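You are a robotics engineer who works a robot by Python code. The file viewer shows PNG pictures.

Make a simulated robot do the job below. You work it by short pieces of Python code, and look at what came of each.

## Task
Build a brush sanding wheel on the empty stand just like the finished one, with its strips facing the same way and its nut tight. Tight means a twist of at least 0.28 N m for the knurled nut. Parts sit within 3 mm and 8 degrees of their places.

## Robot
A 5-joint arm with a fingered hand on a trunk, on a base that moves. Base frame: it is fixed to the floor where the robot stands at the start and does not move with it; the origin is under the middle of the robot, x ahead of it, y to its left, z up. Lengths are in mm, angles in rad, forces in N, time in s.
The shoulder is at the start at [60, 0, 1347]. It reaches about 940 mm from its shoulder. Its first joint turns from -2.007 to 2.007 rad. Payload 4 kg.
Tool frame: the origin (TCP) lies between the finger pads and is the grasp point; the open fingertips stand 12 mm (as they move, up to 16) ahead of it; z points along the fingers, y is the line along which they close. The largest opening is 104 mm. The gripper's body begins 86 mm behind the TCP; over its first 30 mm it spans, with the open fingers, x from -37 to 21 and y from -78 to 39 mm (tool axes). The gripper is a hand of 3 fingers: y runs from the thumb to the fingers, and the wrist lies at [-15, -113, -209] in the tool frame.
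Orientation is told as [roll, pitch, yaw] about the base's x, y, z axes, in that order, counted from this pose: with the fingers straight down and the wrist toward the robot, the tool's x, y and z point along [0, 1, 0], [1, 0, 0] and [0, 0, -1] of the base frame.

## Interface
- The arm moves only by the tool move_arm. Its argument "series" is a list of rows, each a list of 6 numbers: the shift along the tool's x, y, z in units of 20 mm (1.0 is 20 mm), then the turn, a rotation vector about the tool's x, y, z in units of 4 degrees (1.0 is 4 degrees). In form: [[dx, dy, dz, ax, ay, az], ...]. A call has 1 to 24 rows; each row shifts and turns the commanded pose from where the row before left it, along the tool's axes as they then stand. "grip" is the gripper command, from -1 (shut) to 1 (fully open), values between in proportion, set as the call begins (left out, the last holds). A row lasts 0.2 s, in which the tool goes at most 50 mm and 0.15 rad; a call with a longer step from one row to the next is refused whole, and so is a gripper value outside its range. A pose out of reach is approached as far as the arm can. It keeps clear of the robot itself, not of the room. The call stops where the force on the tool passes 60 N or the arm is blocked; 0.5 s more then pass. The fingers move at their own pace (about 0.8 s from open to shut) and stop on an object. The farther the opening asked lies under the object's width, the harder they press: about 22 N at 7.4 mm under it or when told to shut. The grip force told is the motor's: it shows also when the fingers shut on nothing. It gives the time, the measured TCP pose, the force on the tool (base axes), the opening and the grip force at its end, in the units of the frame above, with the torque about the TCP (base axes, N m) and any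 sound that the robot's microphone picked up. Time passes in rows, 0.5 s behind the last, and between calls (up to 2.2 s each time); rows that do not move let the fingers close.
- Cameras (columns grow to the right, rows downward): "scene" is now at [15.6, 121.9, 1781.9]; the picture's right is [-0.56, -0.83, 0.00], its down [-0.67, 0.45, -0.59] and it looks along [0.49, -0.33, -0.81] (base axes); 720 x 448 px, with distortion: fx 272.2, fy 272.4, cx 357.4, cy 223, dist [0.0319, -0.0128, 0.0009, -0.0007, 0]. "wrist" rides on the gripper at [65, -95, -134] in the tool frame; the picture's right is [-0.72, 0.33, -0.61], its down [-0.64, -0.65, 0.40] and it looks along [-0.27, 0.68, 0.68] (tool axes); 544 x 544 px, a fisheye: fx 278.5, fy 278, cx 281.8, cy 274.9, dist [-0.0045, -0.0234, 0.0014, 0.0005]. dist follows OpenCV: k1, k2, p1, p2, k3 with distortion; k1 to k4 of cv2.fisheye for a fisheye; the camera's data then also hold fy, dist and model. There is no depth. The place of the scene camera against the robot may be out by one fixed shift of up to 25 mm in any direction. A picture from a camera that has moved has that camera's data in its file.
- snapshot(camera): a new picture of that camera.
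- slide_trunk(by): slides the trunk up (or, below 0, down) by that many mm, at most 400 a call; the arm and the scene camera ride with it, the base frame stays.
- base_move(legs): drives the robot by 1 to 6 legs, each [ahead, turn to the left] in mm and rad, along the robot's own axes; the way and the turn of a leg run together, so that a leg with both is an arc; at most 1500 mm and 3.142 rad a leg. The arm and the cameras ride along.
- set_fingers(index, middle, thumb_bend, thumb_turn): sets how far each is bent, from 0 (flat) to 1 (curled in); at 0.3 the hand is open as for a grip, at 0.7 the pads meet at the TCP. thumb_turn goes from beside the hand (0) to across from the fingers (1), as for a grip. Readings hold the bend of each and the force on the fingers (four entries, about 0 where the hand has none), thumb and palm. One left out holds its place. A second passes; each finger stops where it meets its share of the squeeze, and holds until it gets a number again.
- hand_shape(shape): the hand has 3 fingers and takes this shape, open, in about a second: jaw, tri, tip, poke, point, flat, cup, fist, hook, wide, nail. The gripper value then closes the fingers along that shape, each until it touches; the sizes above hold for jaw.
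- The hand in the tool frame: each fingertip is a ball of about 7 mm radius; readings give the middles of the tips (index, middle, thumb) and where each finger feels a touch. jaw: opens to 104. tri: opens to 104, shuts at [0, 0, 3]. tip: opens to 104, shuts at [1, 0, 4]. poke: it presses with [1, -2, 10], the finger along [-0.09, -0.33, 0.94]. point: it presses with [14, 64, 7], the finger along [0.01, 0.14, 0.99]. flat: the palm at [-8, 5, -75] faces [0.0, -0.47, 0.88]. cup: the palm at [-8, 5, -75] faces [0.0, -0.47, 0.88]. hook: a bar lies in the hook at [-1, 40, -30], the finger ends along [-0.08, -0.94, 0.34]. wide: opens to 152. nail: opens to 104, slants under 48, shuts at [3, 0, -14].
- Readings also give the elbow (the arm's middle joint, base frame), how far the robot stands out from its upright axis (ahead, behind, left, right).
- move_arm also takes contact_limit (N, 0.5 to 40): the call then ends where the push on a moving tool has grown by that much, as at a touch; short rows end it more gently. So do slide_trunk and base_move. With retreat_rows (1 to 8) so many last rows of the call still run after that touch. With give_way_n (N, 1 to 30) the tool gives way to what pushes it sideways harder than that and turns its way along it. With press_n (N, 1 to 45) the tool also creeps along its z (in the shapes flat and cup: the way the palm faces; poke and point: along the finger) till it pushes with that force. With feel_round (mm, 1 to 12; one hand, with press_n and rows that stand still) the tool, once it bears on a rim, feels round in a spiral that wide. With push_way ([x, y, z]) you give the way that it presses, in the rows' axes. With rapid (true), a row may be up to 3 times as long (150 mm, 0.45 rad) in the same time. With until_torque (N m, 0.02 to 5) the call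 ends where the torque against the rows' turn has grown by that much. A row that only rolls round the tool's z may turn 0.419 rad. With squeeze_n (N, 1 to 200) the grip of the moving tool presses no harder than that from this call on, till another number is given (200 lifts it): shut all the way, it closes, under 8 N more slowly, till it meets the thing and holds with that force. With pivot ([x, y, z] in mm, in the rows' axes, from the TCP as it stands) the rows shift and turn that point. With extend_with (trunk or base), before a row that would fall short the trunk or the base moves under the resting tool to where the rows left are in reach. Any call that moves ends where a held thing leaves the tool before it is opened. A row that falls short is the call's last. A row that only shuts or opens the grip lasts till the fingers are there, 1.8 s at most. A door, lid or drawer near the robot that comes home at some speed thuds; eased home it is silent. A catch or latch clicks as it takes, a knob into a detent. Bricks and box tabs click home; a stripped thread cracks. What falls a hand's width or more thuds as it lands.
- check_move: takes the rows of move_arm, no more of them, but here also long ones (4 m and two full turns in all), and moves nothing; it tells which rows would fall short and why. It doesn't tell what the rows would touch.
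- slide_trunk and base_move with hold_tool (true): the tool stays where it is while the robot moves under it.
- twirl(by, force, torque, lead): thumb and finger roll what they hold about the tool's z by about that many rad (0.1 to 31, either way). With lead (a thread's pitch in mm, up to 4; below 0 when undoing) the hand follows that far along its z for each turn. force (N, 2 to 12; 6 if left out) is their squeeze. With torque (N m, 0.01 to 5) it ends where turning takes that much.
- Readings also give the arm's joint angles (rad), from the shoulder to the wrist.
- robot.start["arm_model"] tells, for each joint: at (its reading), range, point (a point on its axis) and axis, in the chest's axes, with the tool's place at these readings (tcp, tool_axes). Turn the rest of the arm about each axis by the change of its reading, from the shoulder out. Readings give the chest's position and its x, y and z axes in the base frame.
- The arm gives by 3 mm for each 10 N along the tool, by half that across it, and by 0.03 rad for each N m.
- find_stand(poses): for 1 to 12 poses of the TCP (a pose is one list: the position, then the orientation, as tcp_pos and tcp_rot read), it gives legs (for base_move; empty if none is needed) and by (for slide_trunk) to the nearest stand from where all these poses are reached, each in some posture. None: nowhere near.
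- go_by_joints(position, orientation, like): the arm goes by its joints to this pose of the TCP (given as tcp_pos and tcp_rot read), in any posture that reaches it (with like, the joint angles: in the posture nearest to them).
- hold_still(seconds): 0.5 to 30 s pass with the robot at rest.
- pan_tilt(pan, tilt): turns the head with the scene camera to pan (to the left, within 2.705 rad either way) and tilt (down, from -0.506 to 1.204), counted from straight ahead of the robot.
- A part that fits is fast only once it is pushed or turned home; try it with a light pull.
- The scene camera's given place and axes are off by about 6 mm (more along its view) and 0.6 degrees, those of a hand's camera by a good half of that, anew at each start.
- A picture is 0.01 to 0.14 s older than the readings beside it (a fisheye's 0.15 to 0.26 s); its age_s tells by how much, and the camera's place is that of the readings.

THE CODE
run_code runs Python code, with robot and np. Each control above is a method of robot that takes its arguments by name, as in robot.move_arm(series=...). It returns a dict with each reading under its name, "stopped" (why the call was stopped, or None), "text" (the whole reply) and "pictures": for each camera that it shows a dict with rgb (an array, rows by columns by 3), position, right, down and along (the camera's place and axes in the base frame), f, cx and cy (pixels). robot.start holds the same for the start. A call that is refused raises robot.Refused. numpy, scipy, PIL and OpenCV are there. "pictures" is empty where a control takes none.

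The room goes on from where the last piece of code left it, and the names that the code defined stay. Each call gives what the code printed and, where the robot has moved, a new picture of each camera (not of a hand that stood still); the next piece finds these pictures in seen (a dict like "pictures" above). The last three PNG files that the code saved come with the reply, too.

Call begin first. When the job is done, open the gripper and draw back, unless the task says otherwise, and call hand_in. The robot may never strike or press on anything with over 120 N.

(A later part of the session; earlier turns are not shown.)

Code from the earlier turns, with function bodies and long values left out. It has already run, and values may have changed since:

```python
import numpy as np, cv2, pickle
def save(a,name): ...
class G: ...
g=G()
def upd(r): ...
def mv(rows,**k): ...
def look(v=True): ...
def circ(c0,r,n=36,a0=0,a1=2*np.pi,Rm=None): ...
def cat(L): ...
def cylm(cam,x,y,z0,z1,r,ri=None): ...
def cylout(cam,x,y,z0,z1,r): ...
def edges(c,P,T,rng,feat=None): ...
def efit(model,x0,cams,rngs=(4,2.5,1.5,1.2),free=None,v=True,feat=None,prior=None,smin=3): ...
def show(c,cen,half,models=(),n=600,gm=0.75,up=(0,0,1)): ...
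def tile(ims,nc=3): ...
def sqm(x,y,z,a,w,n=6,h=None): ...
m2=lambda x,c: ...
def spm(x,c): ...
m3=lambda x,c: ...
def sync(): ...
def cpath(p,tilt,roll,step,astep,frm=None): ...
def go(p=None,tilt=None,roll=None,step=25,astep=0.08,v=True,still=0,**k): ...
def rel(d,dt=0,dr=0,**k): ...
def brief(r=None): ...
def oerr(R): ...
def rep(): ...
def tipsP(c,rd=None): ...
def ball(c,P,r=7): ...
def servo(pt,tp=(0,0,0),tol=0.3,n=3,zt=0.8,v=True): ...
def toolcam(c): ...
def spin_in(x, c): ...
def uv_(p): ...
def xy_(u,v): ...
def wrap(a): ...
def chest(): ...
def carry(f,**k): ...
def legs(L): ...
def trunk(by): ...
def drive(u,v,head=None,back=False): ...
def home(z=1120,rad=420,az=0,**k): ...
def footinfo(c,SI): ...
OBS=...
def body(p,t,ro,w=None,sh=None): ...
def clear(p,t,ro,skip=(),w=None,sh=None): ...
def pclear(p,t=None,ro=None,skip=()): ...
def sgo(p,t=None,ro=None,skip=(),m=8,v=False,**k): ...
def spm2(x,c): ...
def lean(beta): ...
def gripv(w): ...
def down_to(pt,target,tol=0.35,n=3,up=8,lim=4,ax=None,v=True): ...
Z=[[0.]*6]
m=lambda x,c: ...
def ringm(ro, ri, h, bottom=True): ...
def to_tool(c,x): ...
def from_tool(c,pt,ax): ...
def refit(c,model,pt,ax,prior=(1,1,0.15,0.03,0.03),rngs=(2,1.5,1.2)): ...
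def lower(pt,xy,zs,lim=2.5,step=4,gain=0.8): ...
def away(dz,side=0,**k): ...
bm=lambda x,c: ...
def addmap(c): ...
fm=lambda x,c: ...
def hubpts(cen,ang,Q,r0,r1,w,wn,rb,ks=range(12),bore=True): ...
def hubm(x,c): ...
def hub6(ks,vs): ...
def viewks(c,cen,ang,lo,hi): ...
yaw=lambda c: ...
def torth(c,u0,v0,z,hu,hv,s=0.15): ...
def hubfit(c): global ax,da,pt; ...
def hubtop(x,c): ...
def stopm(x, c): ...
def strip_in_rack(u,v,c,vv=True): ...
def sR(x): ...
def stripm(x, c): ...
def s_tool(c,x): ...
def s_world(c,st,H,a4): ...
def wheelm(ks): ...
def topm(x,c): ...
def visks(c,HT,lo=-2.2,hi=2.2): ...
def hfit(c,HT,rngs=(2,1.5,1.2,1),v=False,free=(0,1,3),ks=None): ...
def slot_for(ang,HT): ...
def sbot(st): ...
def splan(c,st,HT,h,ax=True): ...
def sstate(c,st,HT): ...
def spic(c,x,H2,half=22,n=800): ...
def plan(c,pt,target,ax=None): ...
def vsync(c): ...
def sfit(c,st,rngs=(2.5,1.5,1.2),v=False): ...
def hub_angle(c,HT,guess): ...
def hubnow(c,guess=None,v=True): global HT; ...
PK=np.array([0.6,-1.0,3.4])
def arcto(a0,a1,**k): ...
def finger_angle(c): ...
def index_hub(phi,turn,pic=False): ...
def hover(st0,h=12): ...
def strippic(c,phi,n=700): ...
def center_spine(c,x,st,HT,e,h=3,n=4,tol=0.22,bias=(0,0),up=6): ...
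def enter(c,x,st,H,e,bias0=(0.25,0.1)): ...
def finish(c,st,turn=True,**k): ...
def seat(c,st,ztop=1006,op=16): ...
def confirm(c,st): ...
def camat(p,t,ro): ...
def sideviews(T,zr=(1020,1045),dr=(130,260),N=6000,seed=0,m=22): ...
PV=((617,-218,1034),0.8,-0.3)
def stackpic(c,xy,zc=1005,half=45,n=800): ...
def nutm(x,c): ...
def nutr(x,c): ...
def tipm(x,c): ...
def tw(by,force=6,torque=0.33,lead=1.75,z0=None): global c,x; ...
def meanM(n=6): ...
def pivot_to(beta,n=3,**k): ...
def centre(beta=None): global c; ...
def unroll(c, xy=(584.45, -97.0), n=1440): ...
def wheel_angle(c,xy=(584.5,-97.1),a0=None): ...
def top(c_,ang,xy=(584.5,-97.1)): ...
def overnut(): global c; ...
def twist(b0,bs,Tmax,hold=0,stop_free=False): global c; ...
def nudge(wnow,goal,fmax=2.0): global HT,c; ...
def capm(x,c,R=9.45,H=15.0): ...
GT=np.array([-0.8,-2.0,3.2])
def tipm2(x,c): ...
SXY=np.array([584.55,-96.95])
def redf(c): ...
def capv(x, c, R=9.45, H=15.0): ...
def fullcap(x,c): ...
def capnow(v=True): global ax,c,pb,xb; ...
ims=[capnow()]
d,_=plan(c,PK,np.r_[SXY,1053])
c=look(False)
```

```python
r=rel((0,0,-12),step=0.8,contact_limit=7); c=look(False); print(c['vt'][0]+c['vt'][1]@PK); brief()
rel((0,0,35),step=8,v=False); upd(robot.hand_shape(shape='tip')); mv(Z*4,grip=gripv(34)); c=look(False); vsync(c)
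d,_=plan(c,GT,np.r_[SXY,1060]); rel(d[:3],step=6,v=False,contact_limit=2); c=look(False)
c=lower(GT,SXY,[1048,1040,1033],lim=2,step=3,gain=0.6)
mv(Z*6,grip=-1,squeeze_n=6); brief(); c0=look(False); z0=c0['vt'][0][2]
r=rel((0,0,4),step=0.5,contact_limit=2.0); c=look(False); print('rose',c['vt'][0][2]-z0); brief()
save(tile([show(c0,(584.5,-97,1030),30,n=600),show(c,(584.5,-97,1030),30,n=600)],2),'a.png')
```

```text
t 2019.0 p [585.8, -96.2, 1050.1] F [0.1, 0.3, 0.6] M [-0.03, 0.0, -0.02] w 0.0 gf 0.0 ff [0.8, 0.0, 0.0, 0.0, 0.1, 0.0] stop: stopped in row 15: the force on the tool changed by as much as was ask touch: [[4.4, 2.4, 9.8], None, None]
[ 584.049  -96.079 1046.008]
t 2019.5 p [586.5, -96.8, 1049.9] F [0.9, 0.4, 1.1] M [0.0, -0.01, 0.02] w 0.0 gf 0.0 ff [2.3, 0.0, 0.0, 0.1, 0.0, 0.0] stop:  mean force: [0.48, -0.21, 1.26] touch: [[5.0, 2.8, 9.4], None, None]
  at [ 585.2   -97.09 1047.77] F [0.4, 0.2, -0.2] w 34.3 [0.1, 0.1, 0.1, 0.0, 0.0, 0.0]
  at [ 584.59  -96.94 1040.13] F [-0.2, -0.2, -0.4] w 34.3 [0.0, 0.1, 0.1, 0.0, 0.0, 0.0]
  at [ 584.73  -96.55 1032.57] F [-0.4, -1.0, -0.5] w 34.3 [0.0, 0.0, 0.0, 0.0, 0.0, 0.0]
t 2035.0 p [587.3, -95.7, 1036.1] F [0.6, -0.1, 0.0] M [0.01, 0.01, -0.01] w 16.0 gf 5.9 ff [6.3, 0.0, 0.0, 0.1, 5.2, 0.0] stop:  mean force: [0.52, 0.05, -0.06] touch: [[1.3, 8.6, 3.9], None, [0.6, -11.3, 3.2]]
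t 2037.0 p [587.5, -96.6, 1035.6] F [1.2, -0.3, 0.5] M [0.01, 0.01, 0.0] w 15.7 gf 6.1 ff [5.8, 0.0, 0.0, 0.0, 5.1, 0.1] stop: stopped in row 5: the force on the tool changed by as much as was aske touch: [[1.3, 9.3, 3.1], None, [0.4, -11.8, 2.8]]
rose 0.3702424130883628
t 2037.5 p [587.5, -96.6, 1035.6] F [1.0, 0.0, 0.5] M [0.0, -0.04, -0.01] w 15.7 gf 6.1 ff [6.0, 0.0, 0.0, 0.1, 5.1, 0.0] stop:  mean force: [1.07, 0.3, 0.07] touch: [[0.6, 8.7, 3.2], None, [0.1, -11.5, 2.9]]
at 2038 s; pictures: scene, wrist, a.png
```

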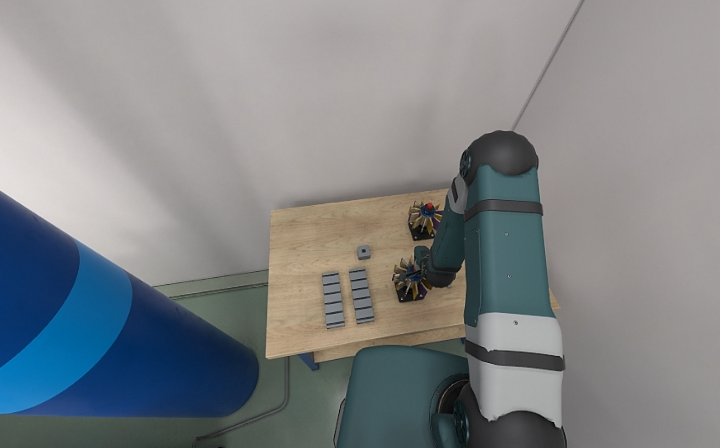

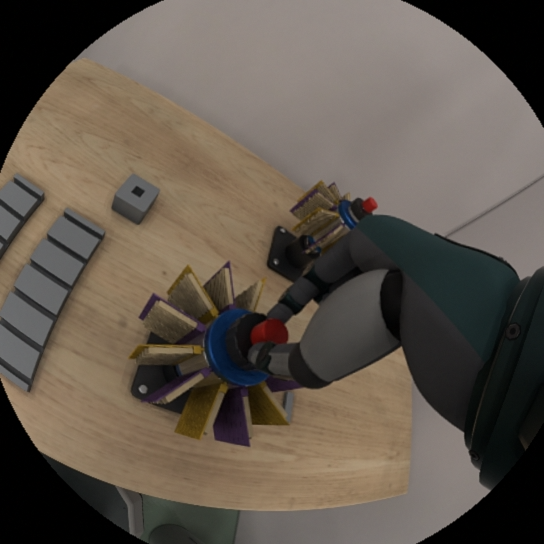

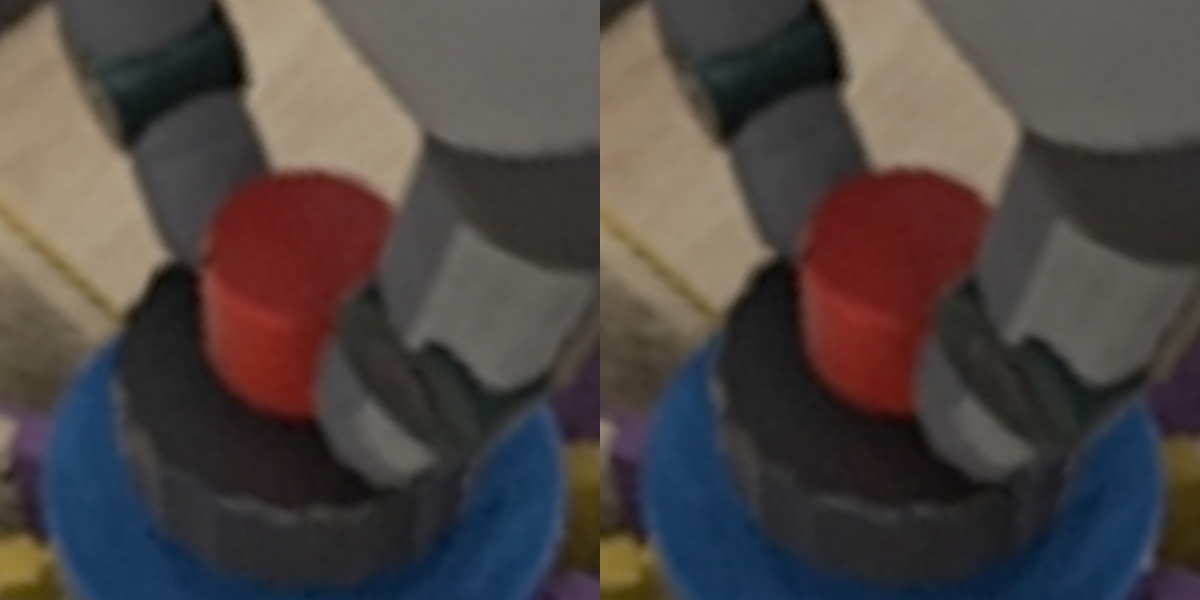

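```python
for i in range(6):
    r=rel((0,0,0.7),v=False); c=look(False); F=g.r['mean force']; print('rose %.2f'%(c['vt'][0][2]-z0),F,g.r['gripper_width'],r.get('heard'))
    if F[2]<-1.6: break
save(tile([show(c0,(584.5,-97,1030),30,n=600),show(c,(584.5,-97,1030),30,n=600)],2),'a.png')
```

```text
rose 1.20 [0.57, 0.01, -2.96] 15.6 None
at 2039 s; pictures: scene, wrist, a.png
```

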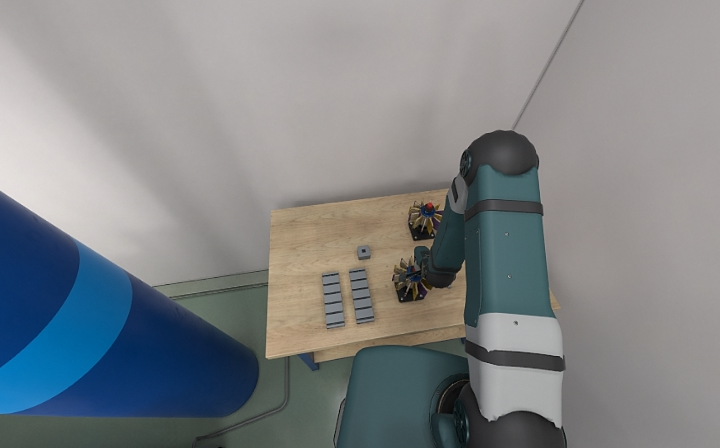

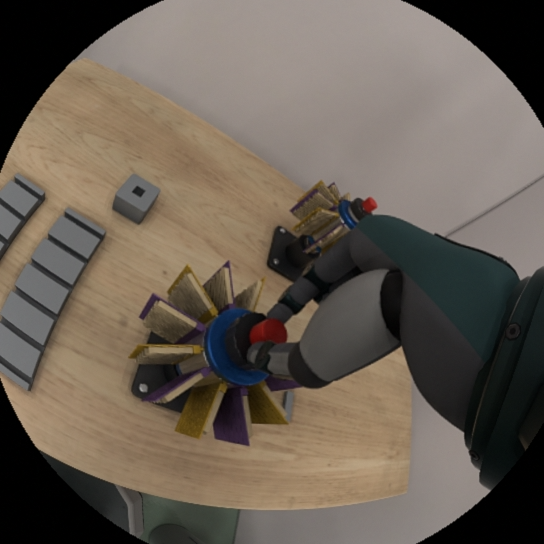

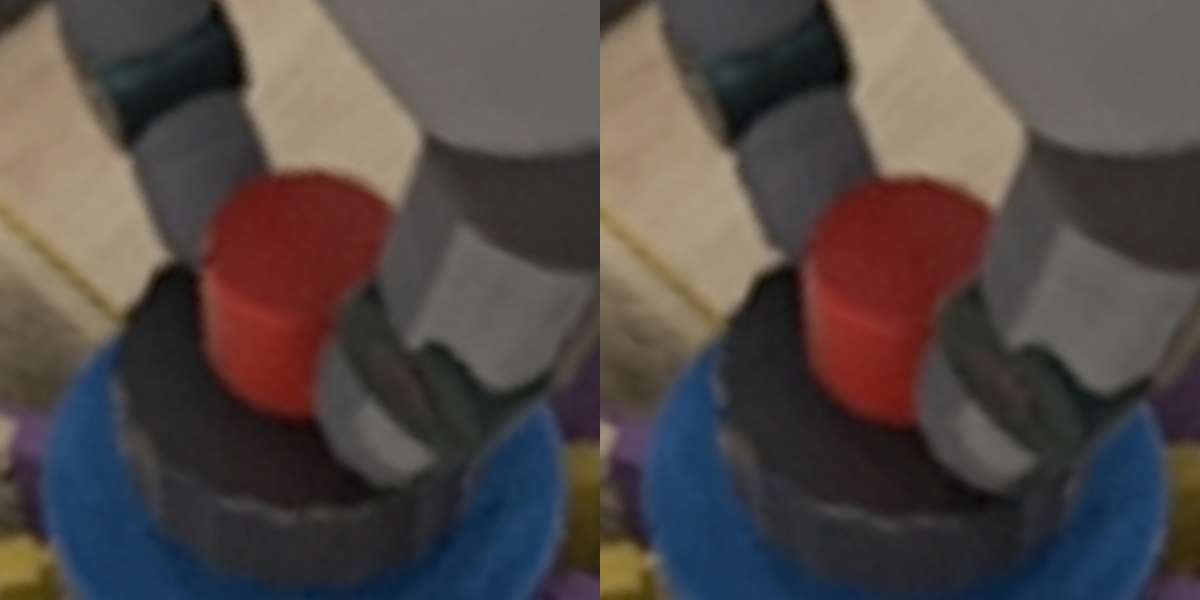

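```python
rel((0,0,-0.8),v=False); mv(Z*4,grip=gripv(40)); brief(); rel((0,0,42),step=8,contact_limit=2.5,v=False)
sgo((615,-150,1080),0,0,m=0); cT=look(); w=wheel_angle(cT); print('mine',w)
MX=(876.8,-117.5)
sgo((890,-185,1085),0.1,0,m=10); cM=look(); print('model',wheel_angle(cM,MX))
save(tile([top(cT,0.395),top(cM,0.395,MX)],2),'b.png')
```

```text
t 2041.3 p [586.2, -95.7, 1038.6] F [-0.6, 0.7, 0.3] M [-0.02, 0.0, -0.01] w 40.6 gf 0.2 ff [0.0, 0.1, 0.0, 0.1, 0.0, 0.1] stop:  mean force: [0.33, -0.01, -1.06]
loc ncc 0.98 n 21018 d [0.  0.2 0.2 1.5 0.9 1.6] tcp [ 615.82 -150.18 1080.66] [-0.     0.006  0.02 ]
mine 0.33398362862921865
Traceback (most recent call last):
  File "code161", line 4, in <module>
    sgo((890,-185,1085),0.1,0,m=10); cM=look(); print('model',wheel_angle(cM,MX))
                                        ~~~~^^
AttributeError: 'tuple' object has no attribute 'shape'
at 2048 s; pictures: scene, wrist
```

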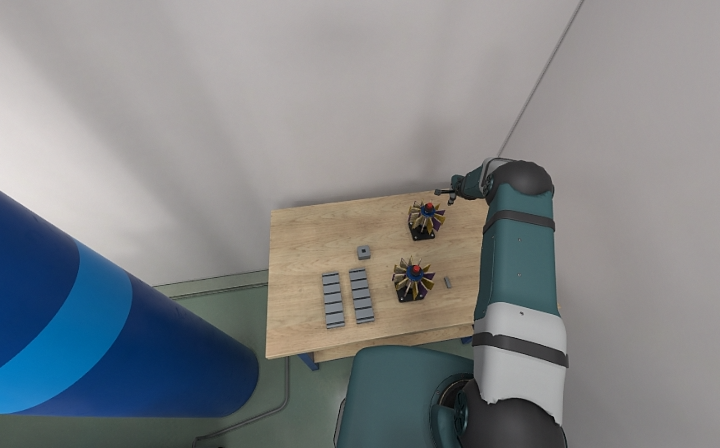

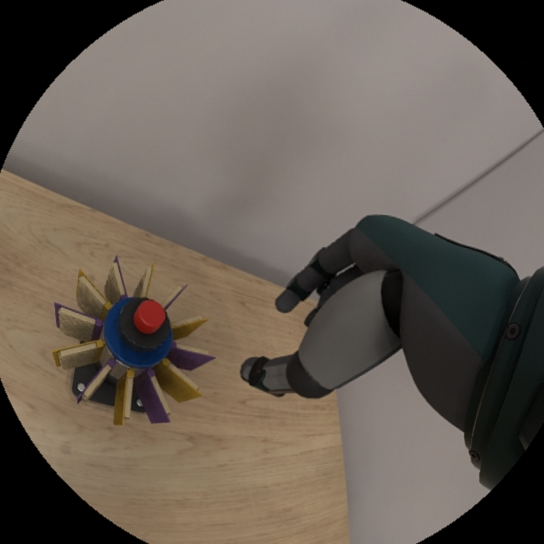

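```python
MX,MY=np.meshgrid(np.arange(250,1250,1.0),np.arange(-720,620,1.0))
MODXY=(876.8,-117.5); cM=look(); print('model',wheel_angle(cM,MODXY))
save(tile([top(cT,0.395),top(cM,0.395,MODXY)],2),'b.png')
```

```text
loc ncc 0.98 n 19541 d [ 2.8  2.3  0.6  0.  -1.1  0.9] tcp [ 893.35 -184.38 1086.77] [-0.    -0.098 -0.037]
model 0.4680350493321314
at 2049 s; pictures: scene, wrist, b.png
```

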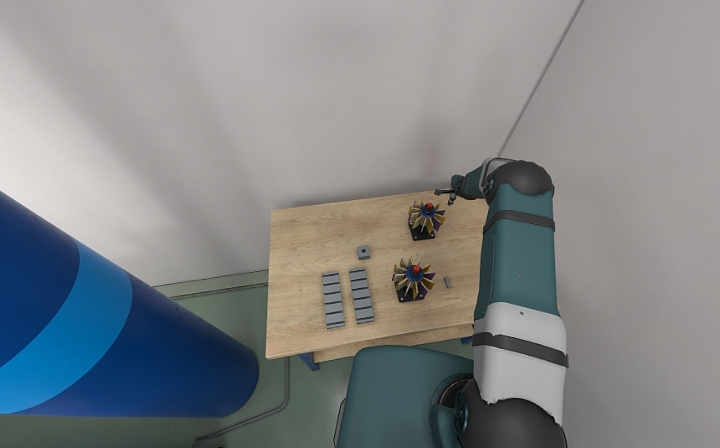

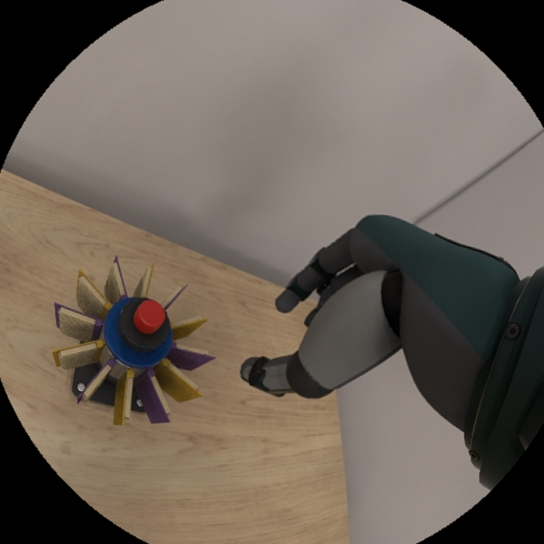

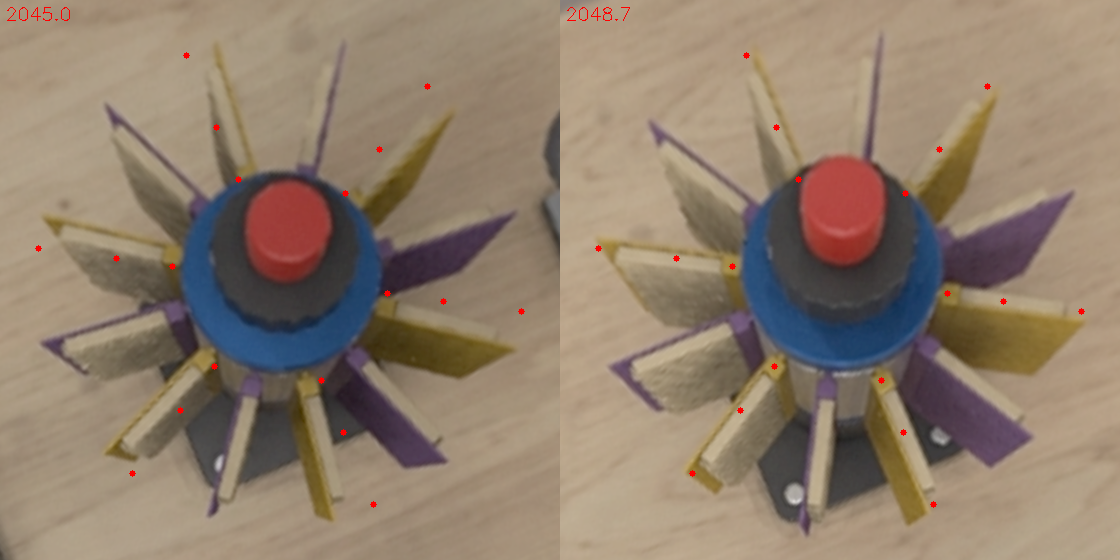

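```python
sgo((640,-200,1085),0,0,m=10); mv(Z*4,grip=1); upd(robot.hand_shape(shape='poke')); mv(Z*5); print(g.r['fingertips'])
im=nudge(0.29,0.385,fmax=1.8)
sgo((615,-150,1080),0,0,m=-10); cT=look(); print('mine',wheel_angle(cT))
save(tile([top(cT,0.395),top(cM,0.395,MODXY)],2),'b.png')
```

```text
[[1.7, 0.3, 3.3], [-9.0, -4.1, -46.6], [6.1, -2.9, -41.2]]
start 0.30118138514933324 (np.float64(-1.5766168016392486), np.float64(63.466847746779926))
-1.559 wheel 0.302 [-0.08 -0.08 -0.18] 0.0
-1.537 wheel 0.302 [-0.3  -0.01  0.05] 0.1
-1.515 wheel 0.300 [ 0.11 -0.37  0.14] 0.1
-1.493 wheel 0.301 [ 0.18 -0.3  -0.11] 0.0
-1.471 wheel 0.305 [-0.13  0.26  0.23] 0.0
-1.449 wheel 0.301 [0.3  0.06 0.01] 0.0
-1.427 wheel 0.302 [ 0.46 -0.18 -0.03] 0.0
-1.405 wheel 0.301 [-0.48 -0.52  0.21] 0.5
-1.383 wheel 0.373 [-1.15 -0.64  1.28] 0.6
loc ncc 0.98 n 21501 d [ 1.1 -0.7  0.   0.3 -0.7  0.3] tcp [ 616.91 -148.69 1076.45] [ 0.002 -0.005  0.019]
mine 0.3968770652153057
at 2082 s; pictures: scene, wrist, b.png
```

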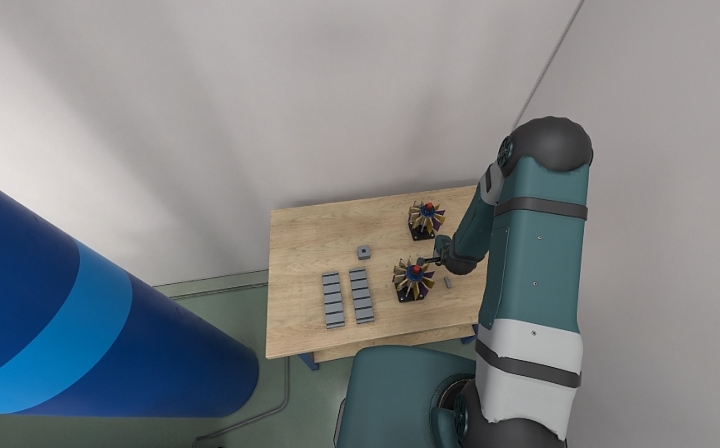

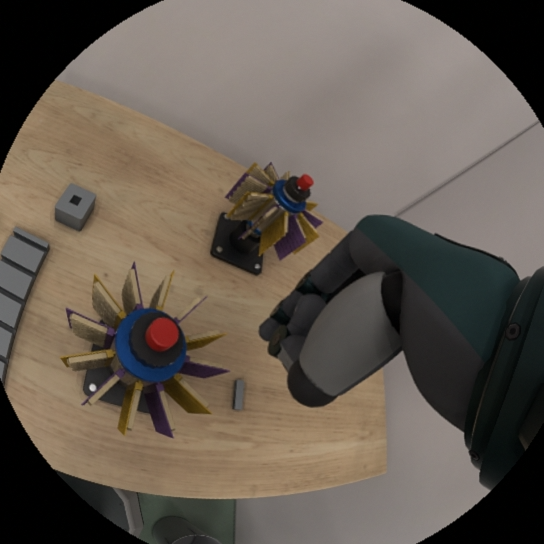

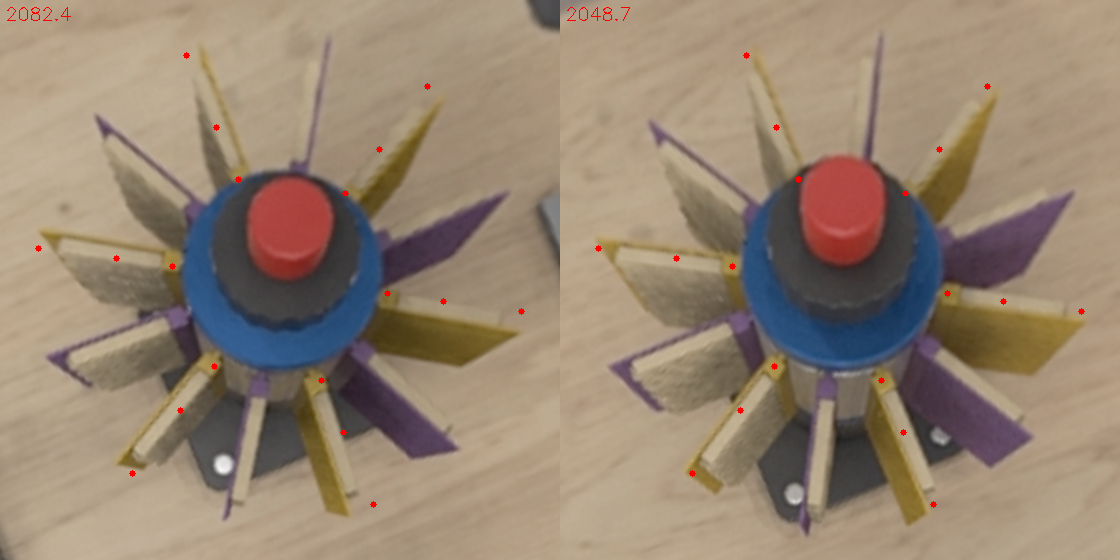

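```python
sgo((625,-240,1080),0,0,m=0); upd(robot.hand_shape(shape='jaw')); mv(Z*4,grip=gripv(30))
P2=((640,-265,935),0.78,-0.3); print(pclear(*P2), clear(*P2), camat(*P2)['position'])
sgo((640,-265,1040),0.78,-0.3,m=15); sgo(*P2,m=15,step=12,contact_limit=4); c=look()
save(tile([stackpic(c,SXY,950,100),stackpic(c,MODXY,950,100)],2),'a.png')
```

```text
((np.float64(17.315195165143635), 'cam', 'wheel'), np.float64(385.59608956136344), np.float64(522.608106803483)) (np.float64(20.176987749727246), 'cam', 'wheel') [ 488.629 -170.076  944.134]
loc ncc 0.98 n 10415 d [ 0.8  0.3  0.1 -0.8 -0.9  0.1] tcp [ 643.4  -265.12  932.9 ] [-0.399 -0.736  0.116]
at 2095 s; pictures: scene, wrist, a.png
```

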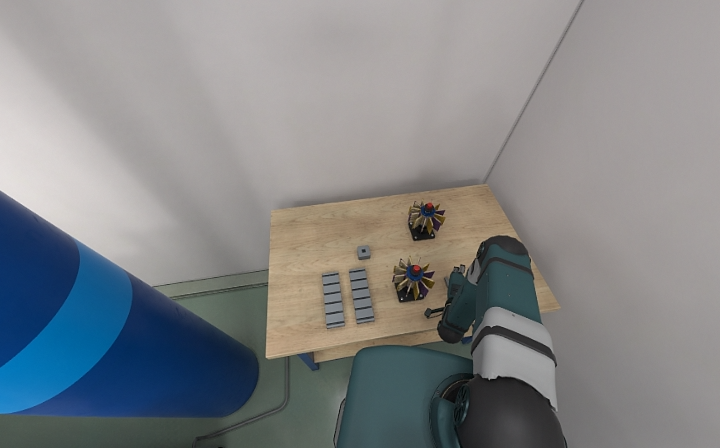

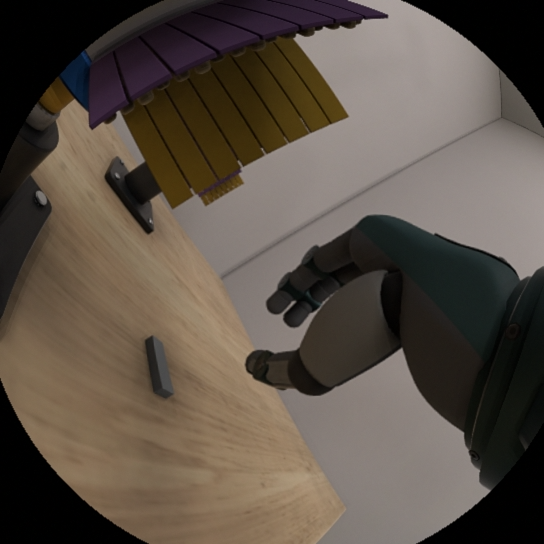

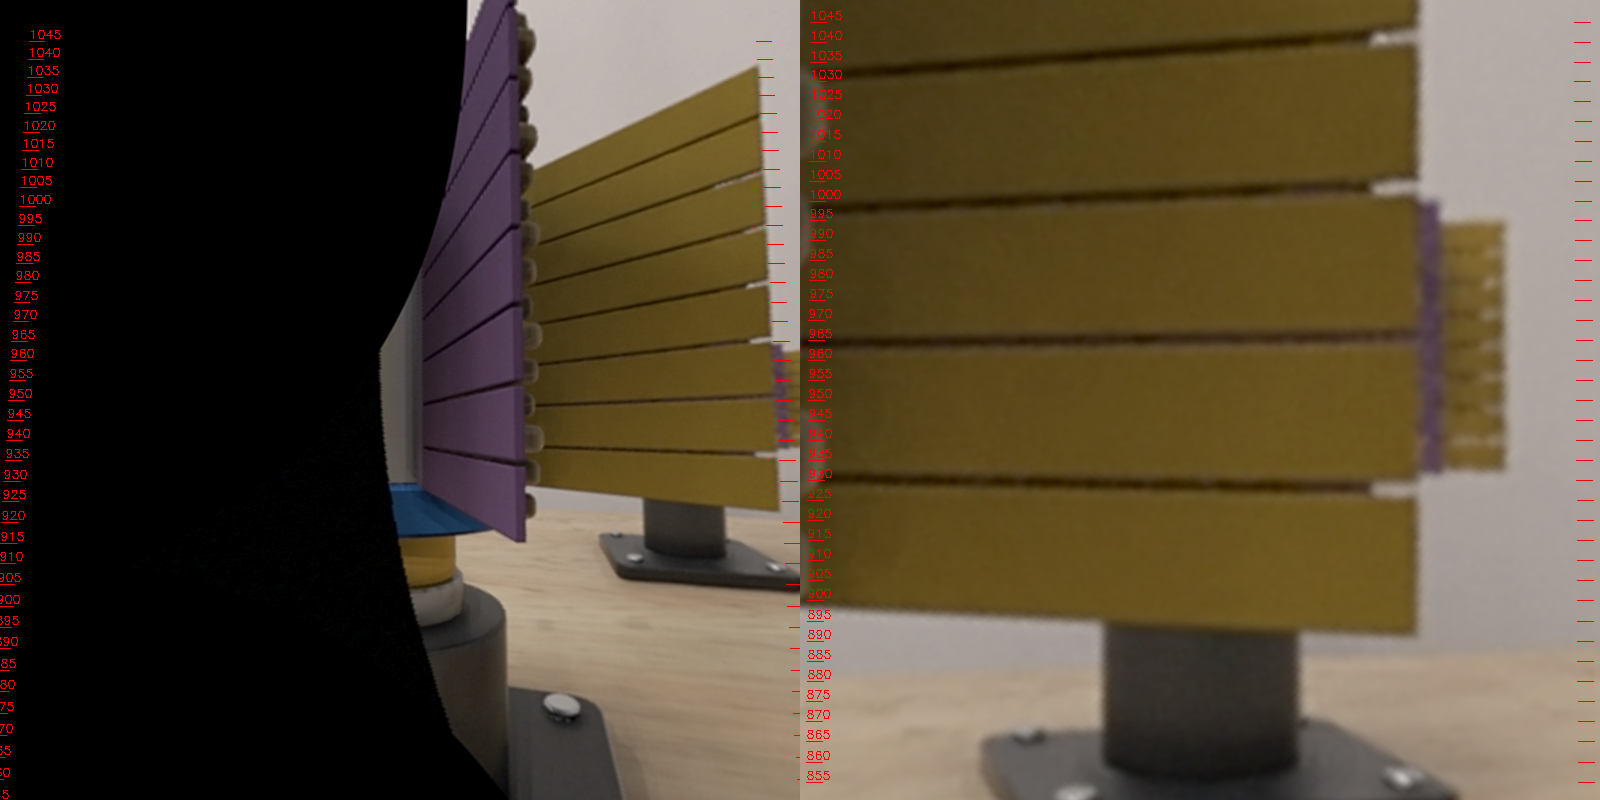

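```python
cL=c; cm=min([c_ for c_ in g.log if 'vt' in c_],key=lambda c_:abs(c_['rd']['time_s']-1518))
save(tile([stackpic(cL,SXY,915,45,700),stackpic(cm,MODXY,915,45,700)],2),'a.png')
sgo((645,-285,1060),0.78,-0.3,m=12,step=12,contact_limit=4); sgo((620,-290,1140),0.1,0,m=12)
mv(Z*5,grip=1,squeeze_n=200); sgo((540,-370,1160),0.1,0,m=12); brief(); c=look()
s=robot.snapshot(camera='scene')['pictures']['scene']
save(show(s,(680,-80,900),330,n=900,gm=0.9),'b.png')
```

```text
t 2106.9 p [542.0, -370.7, 1157.9] F [0.1, -0.2, 0.8] M [0.02, -0.03, 0.01] w 102.4 gf 0.0 ff [0.1, 0.0, 0.1, 0.0, 0.1, 0.1] stop: 
loc ncc 0.98 n 13881 d [-0.9 -1.4 -0.6 -0.6  1.3 -2.3] tcp [ 540.14 -372.18 1158.87] [ 0.002 -0.102 -0.533]
at 2107 s; pictures: scene, wrist, a.png, b.png
```

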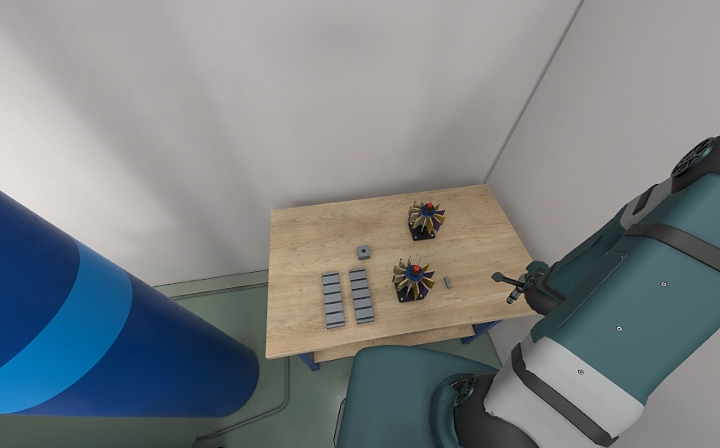

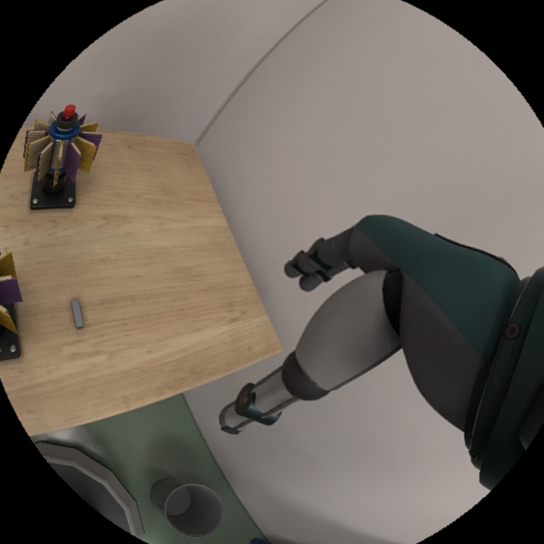

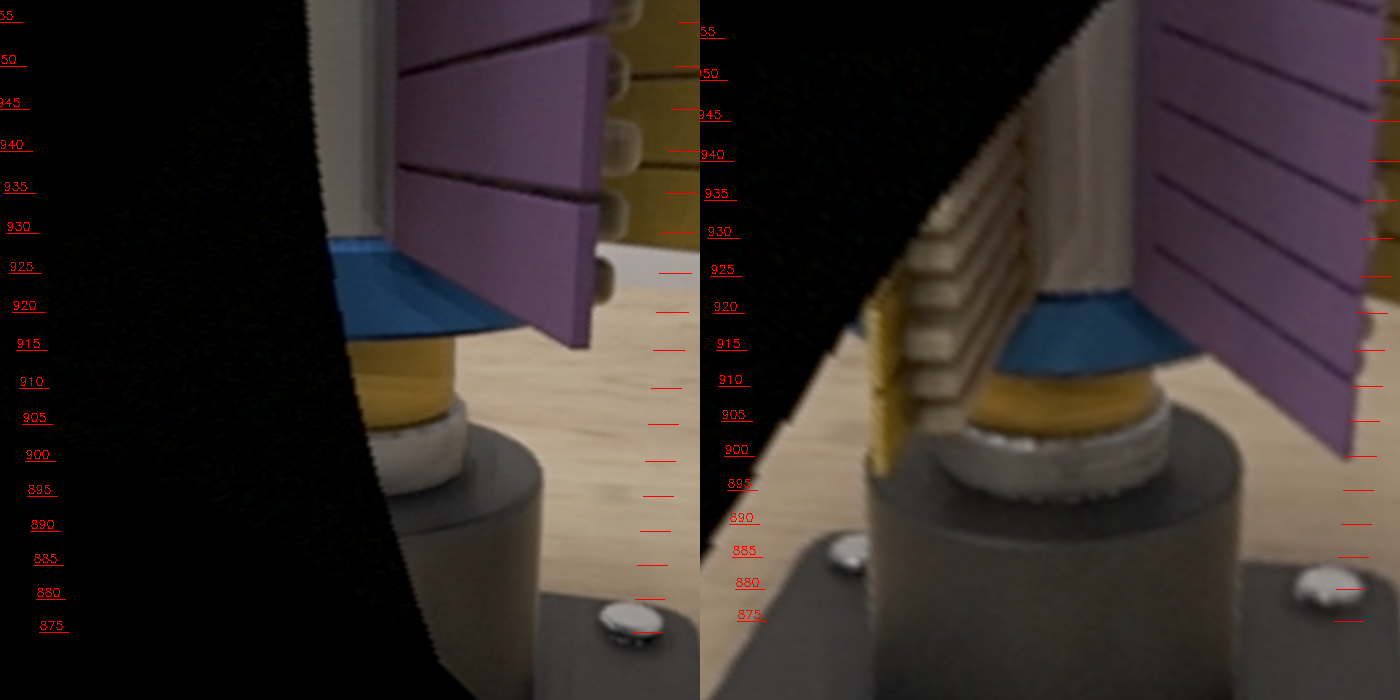

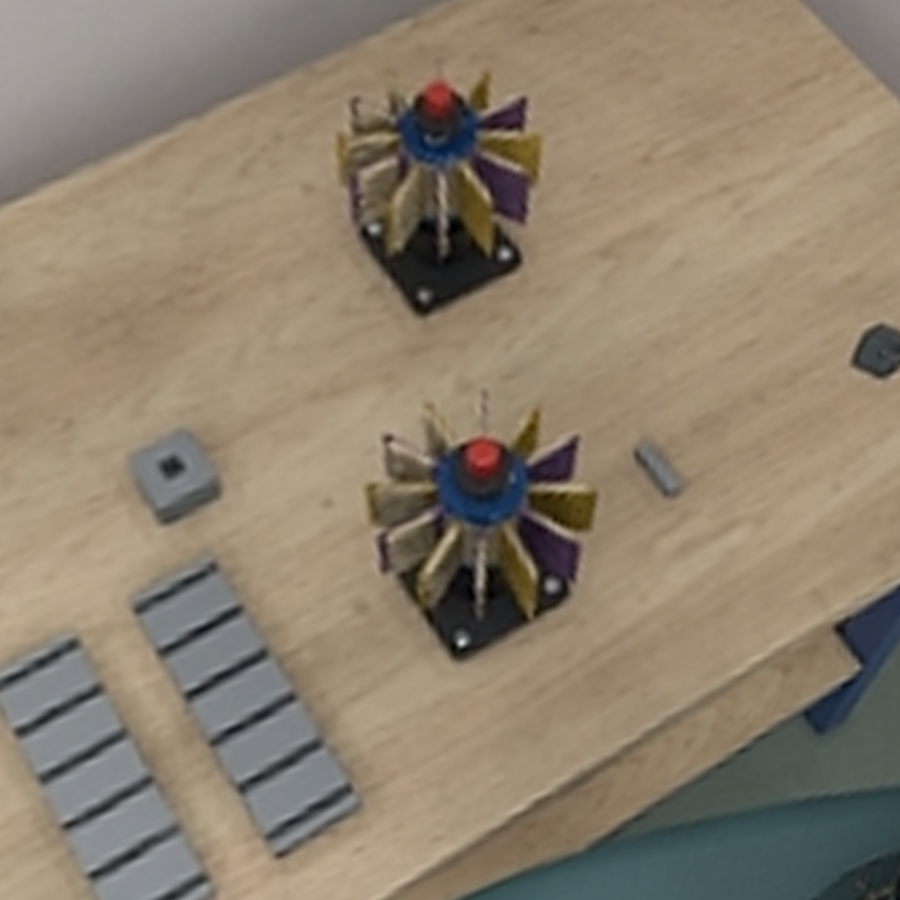

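Request:
hand_in()

```text
Handed in.
```

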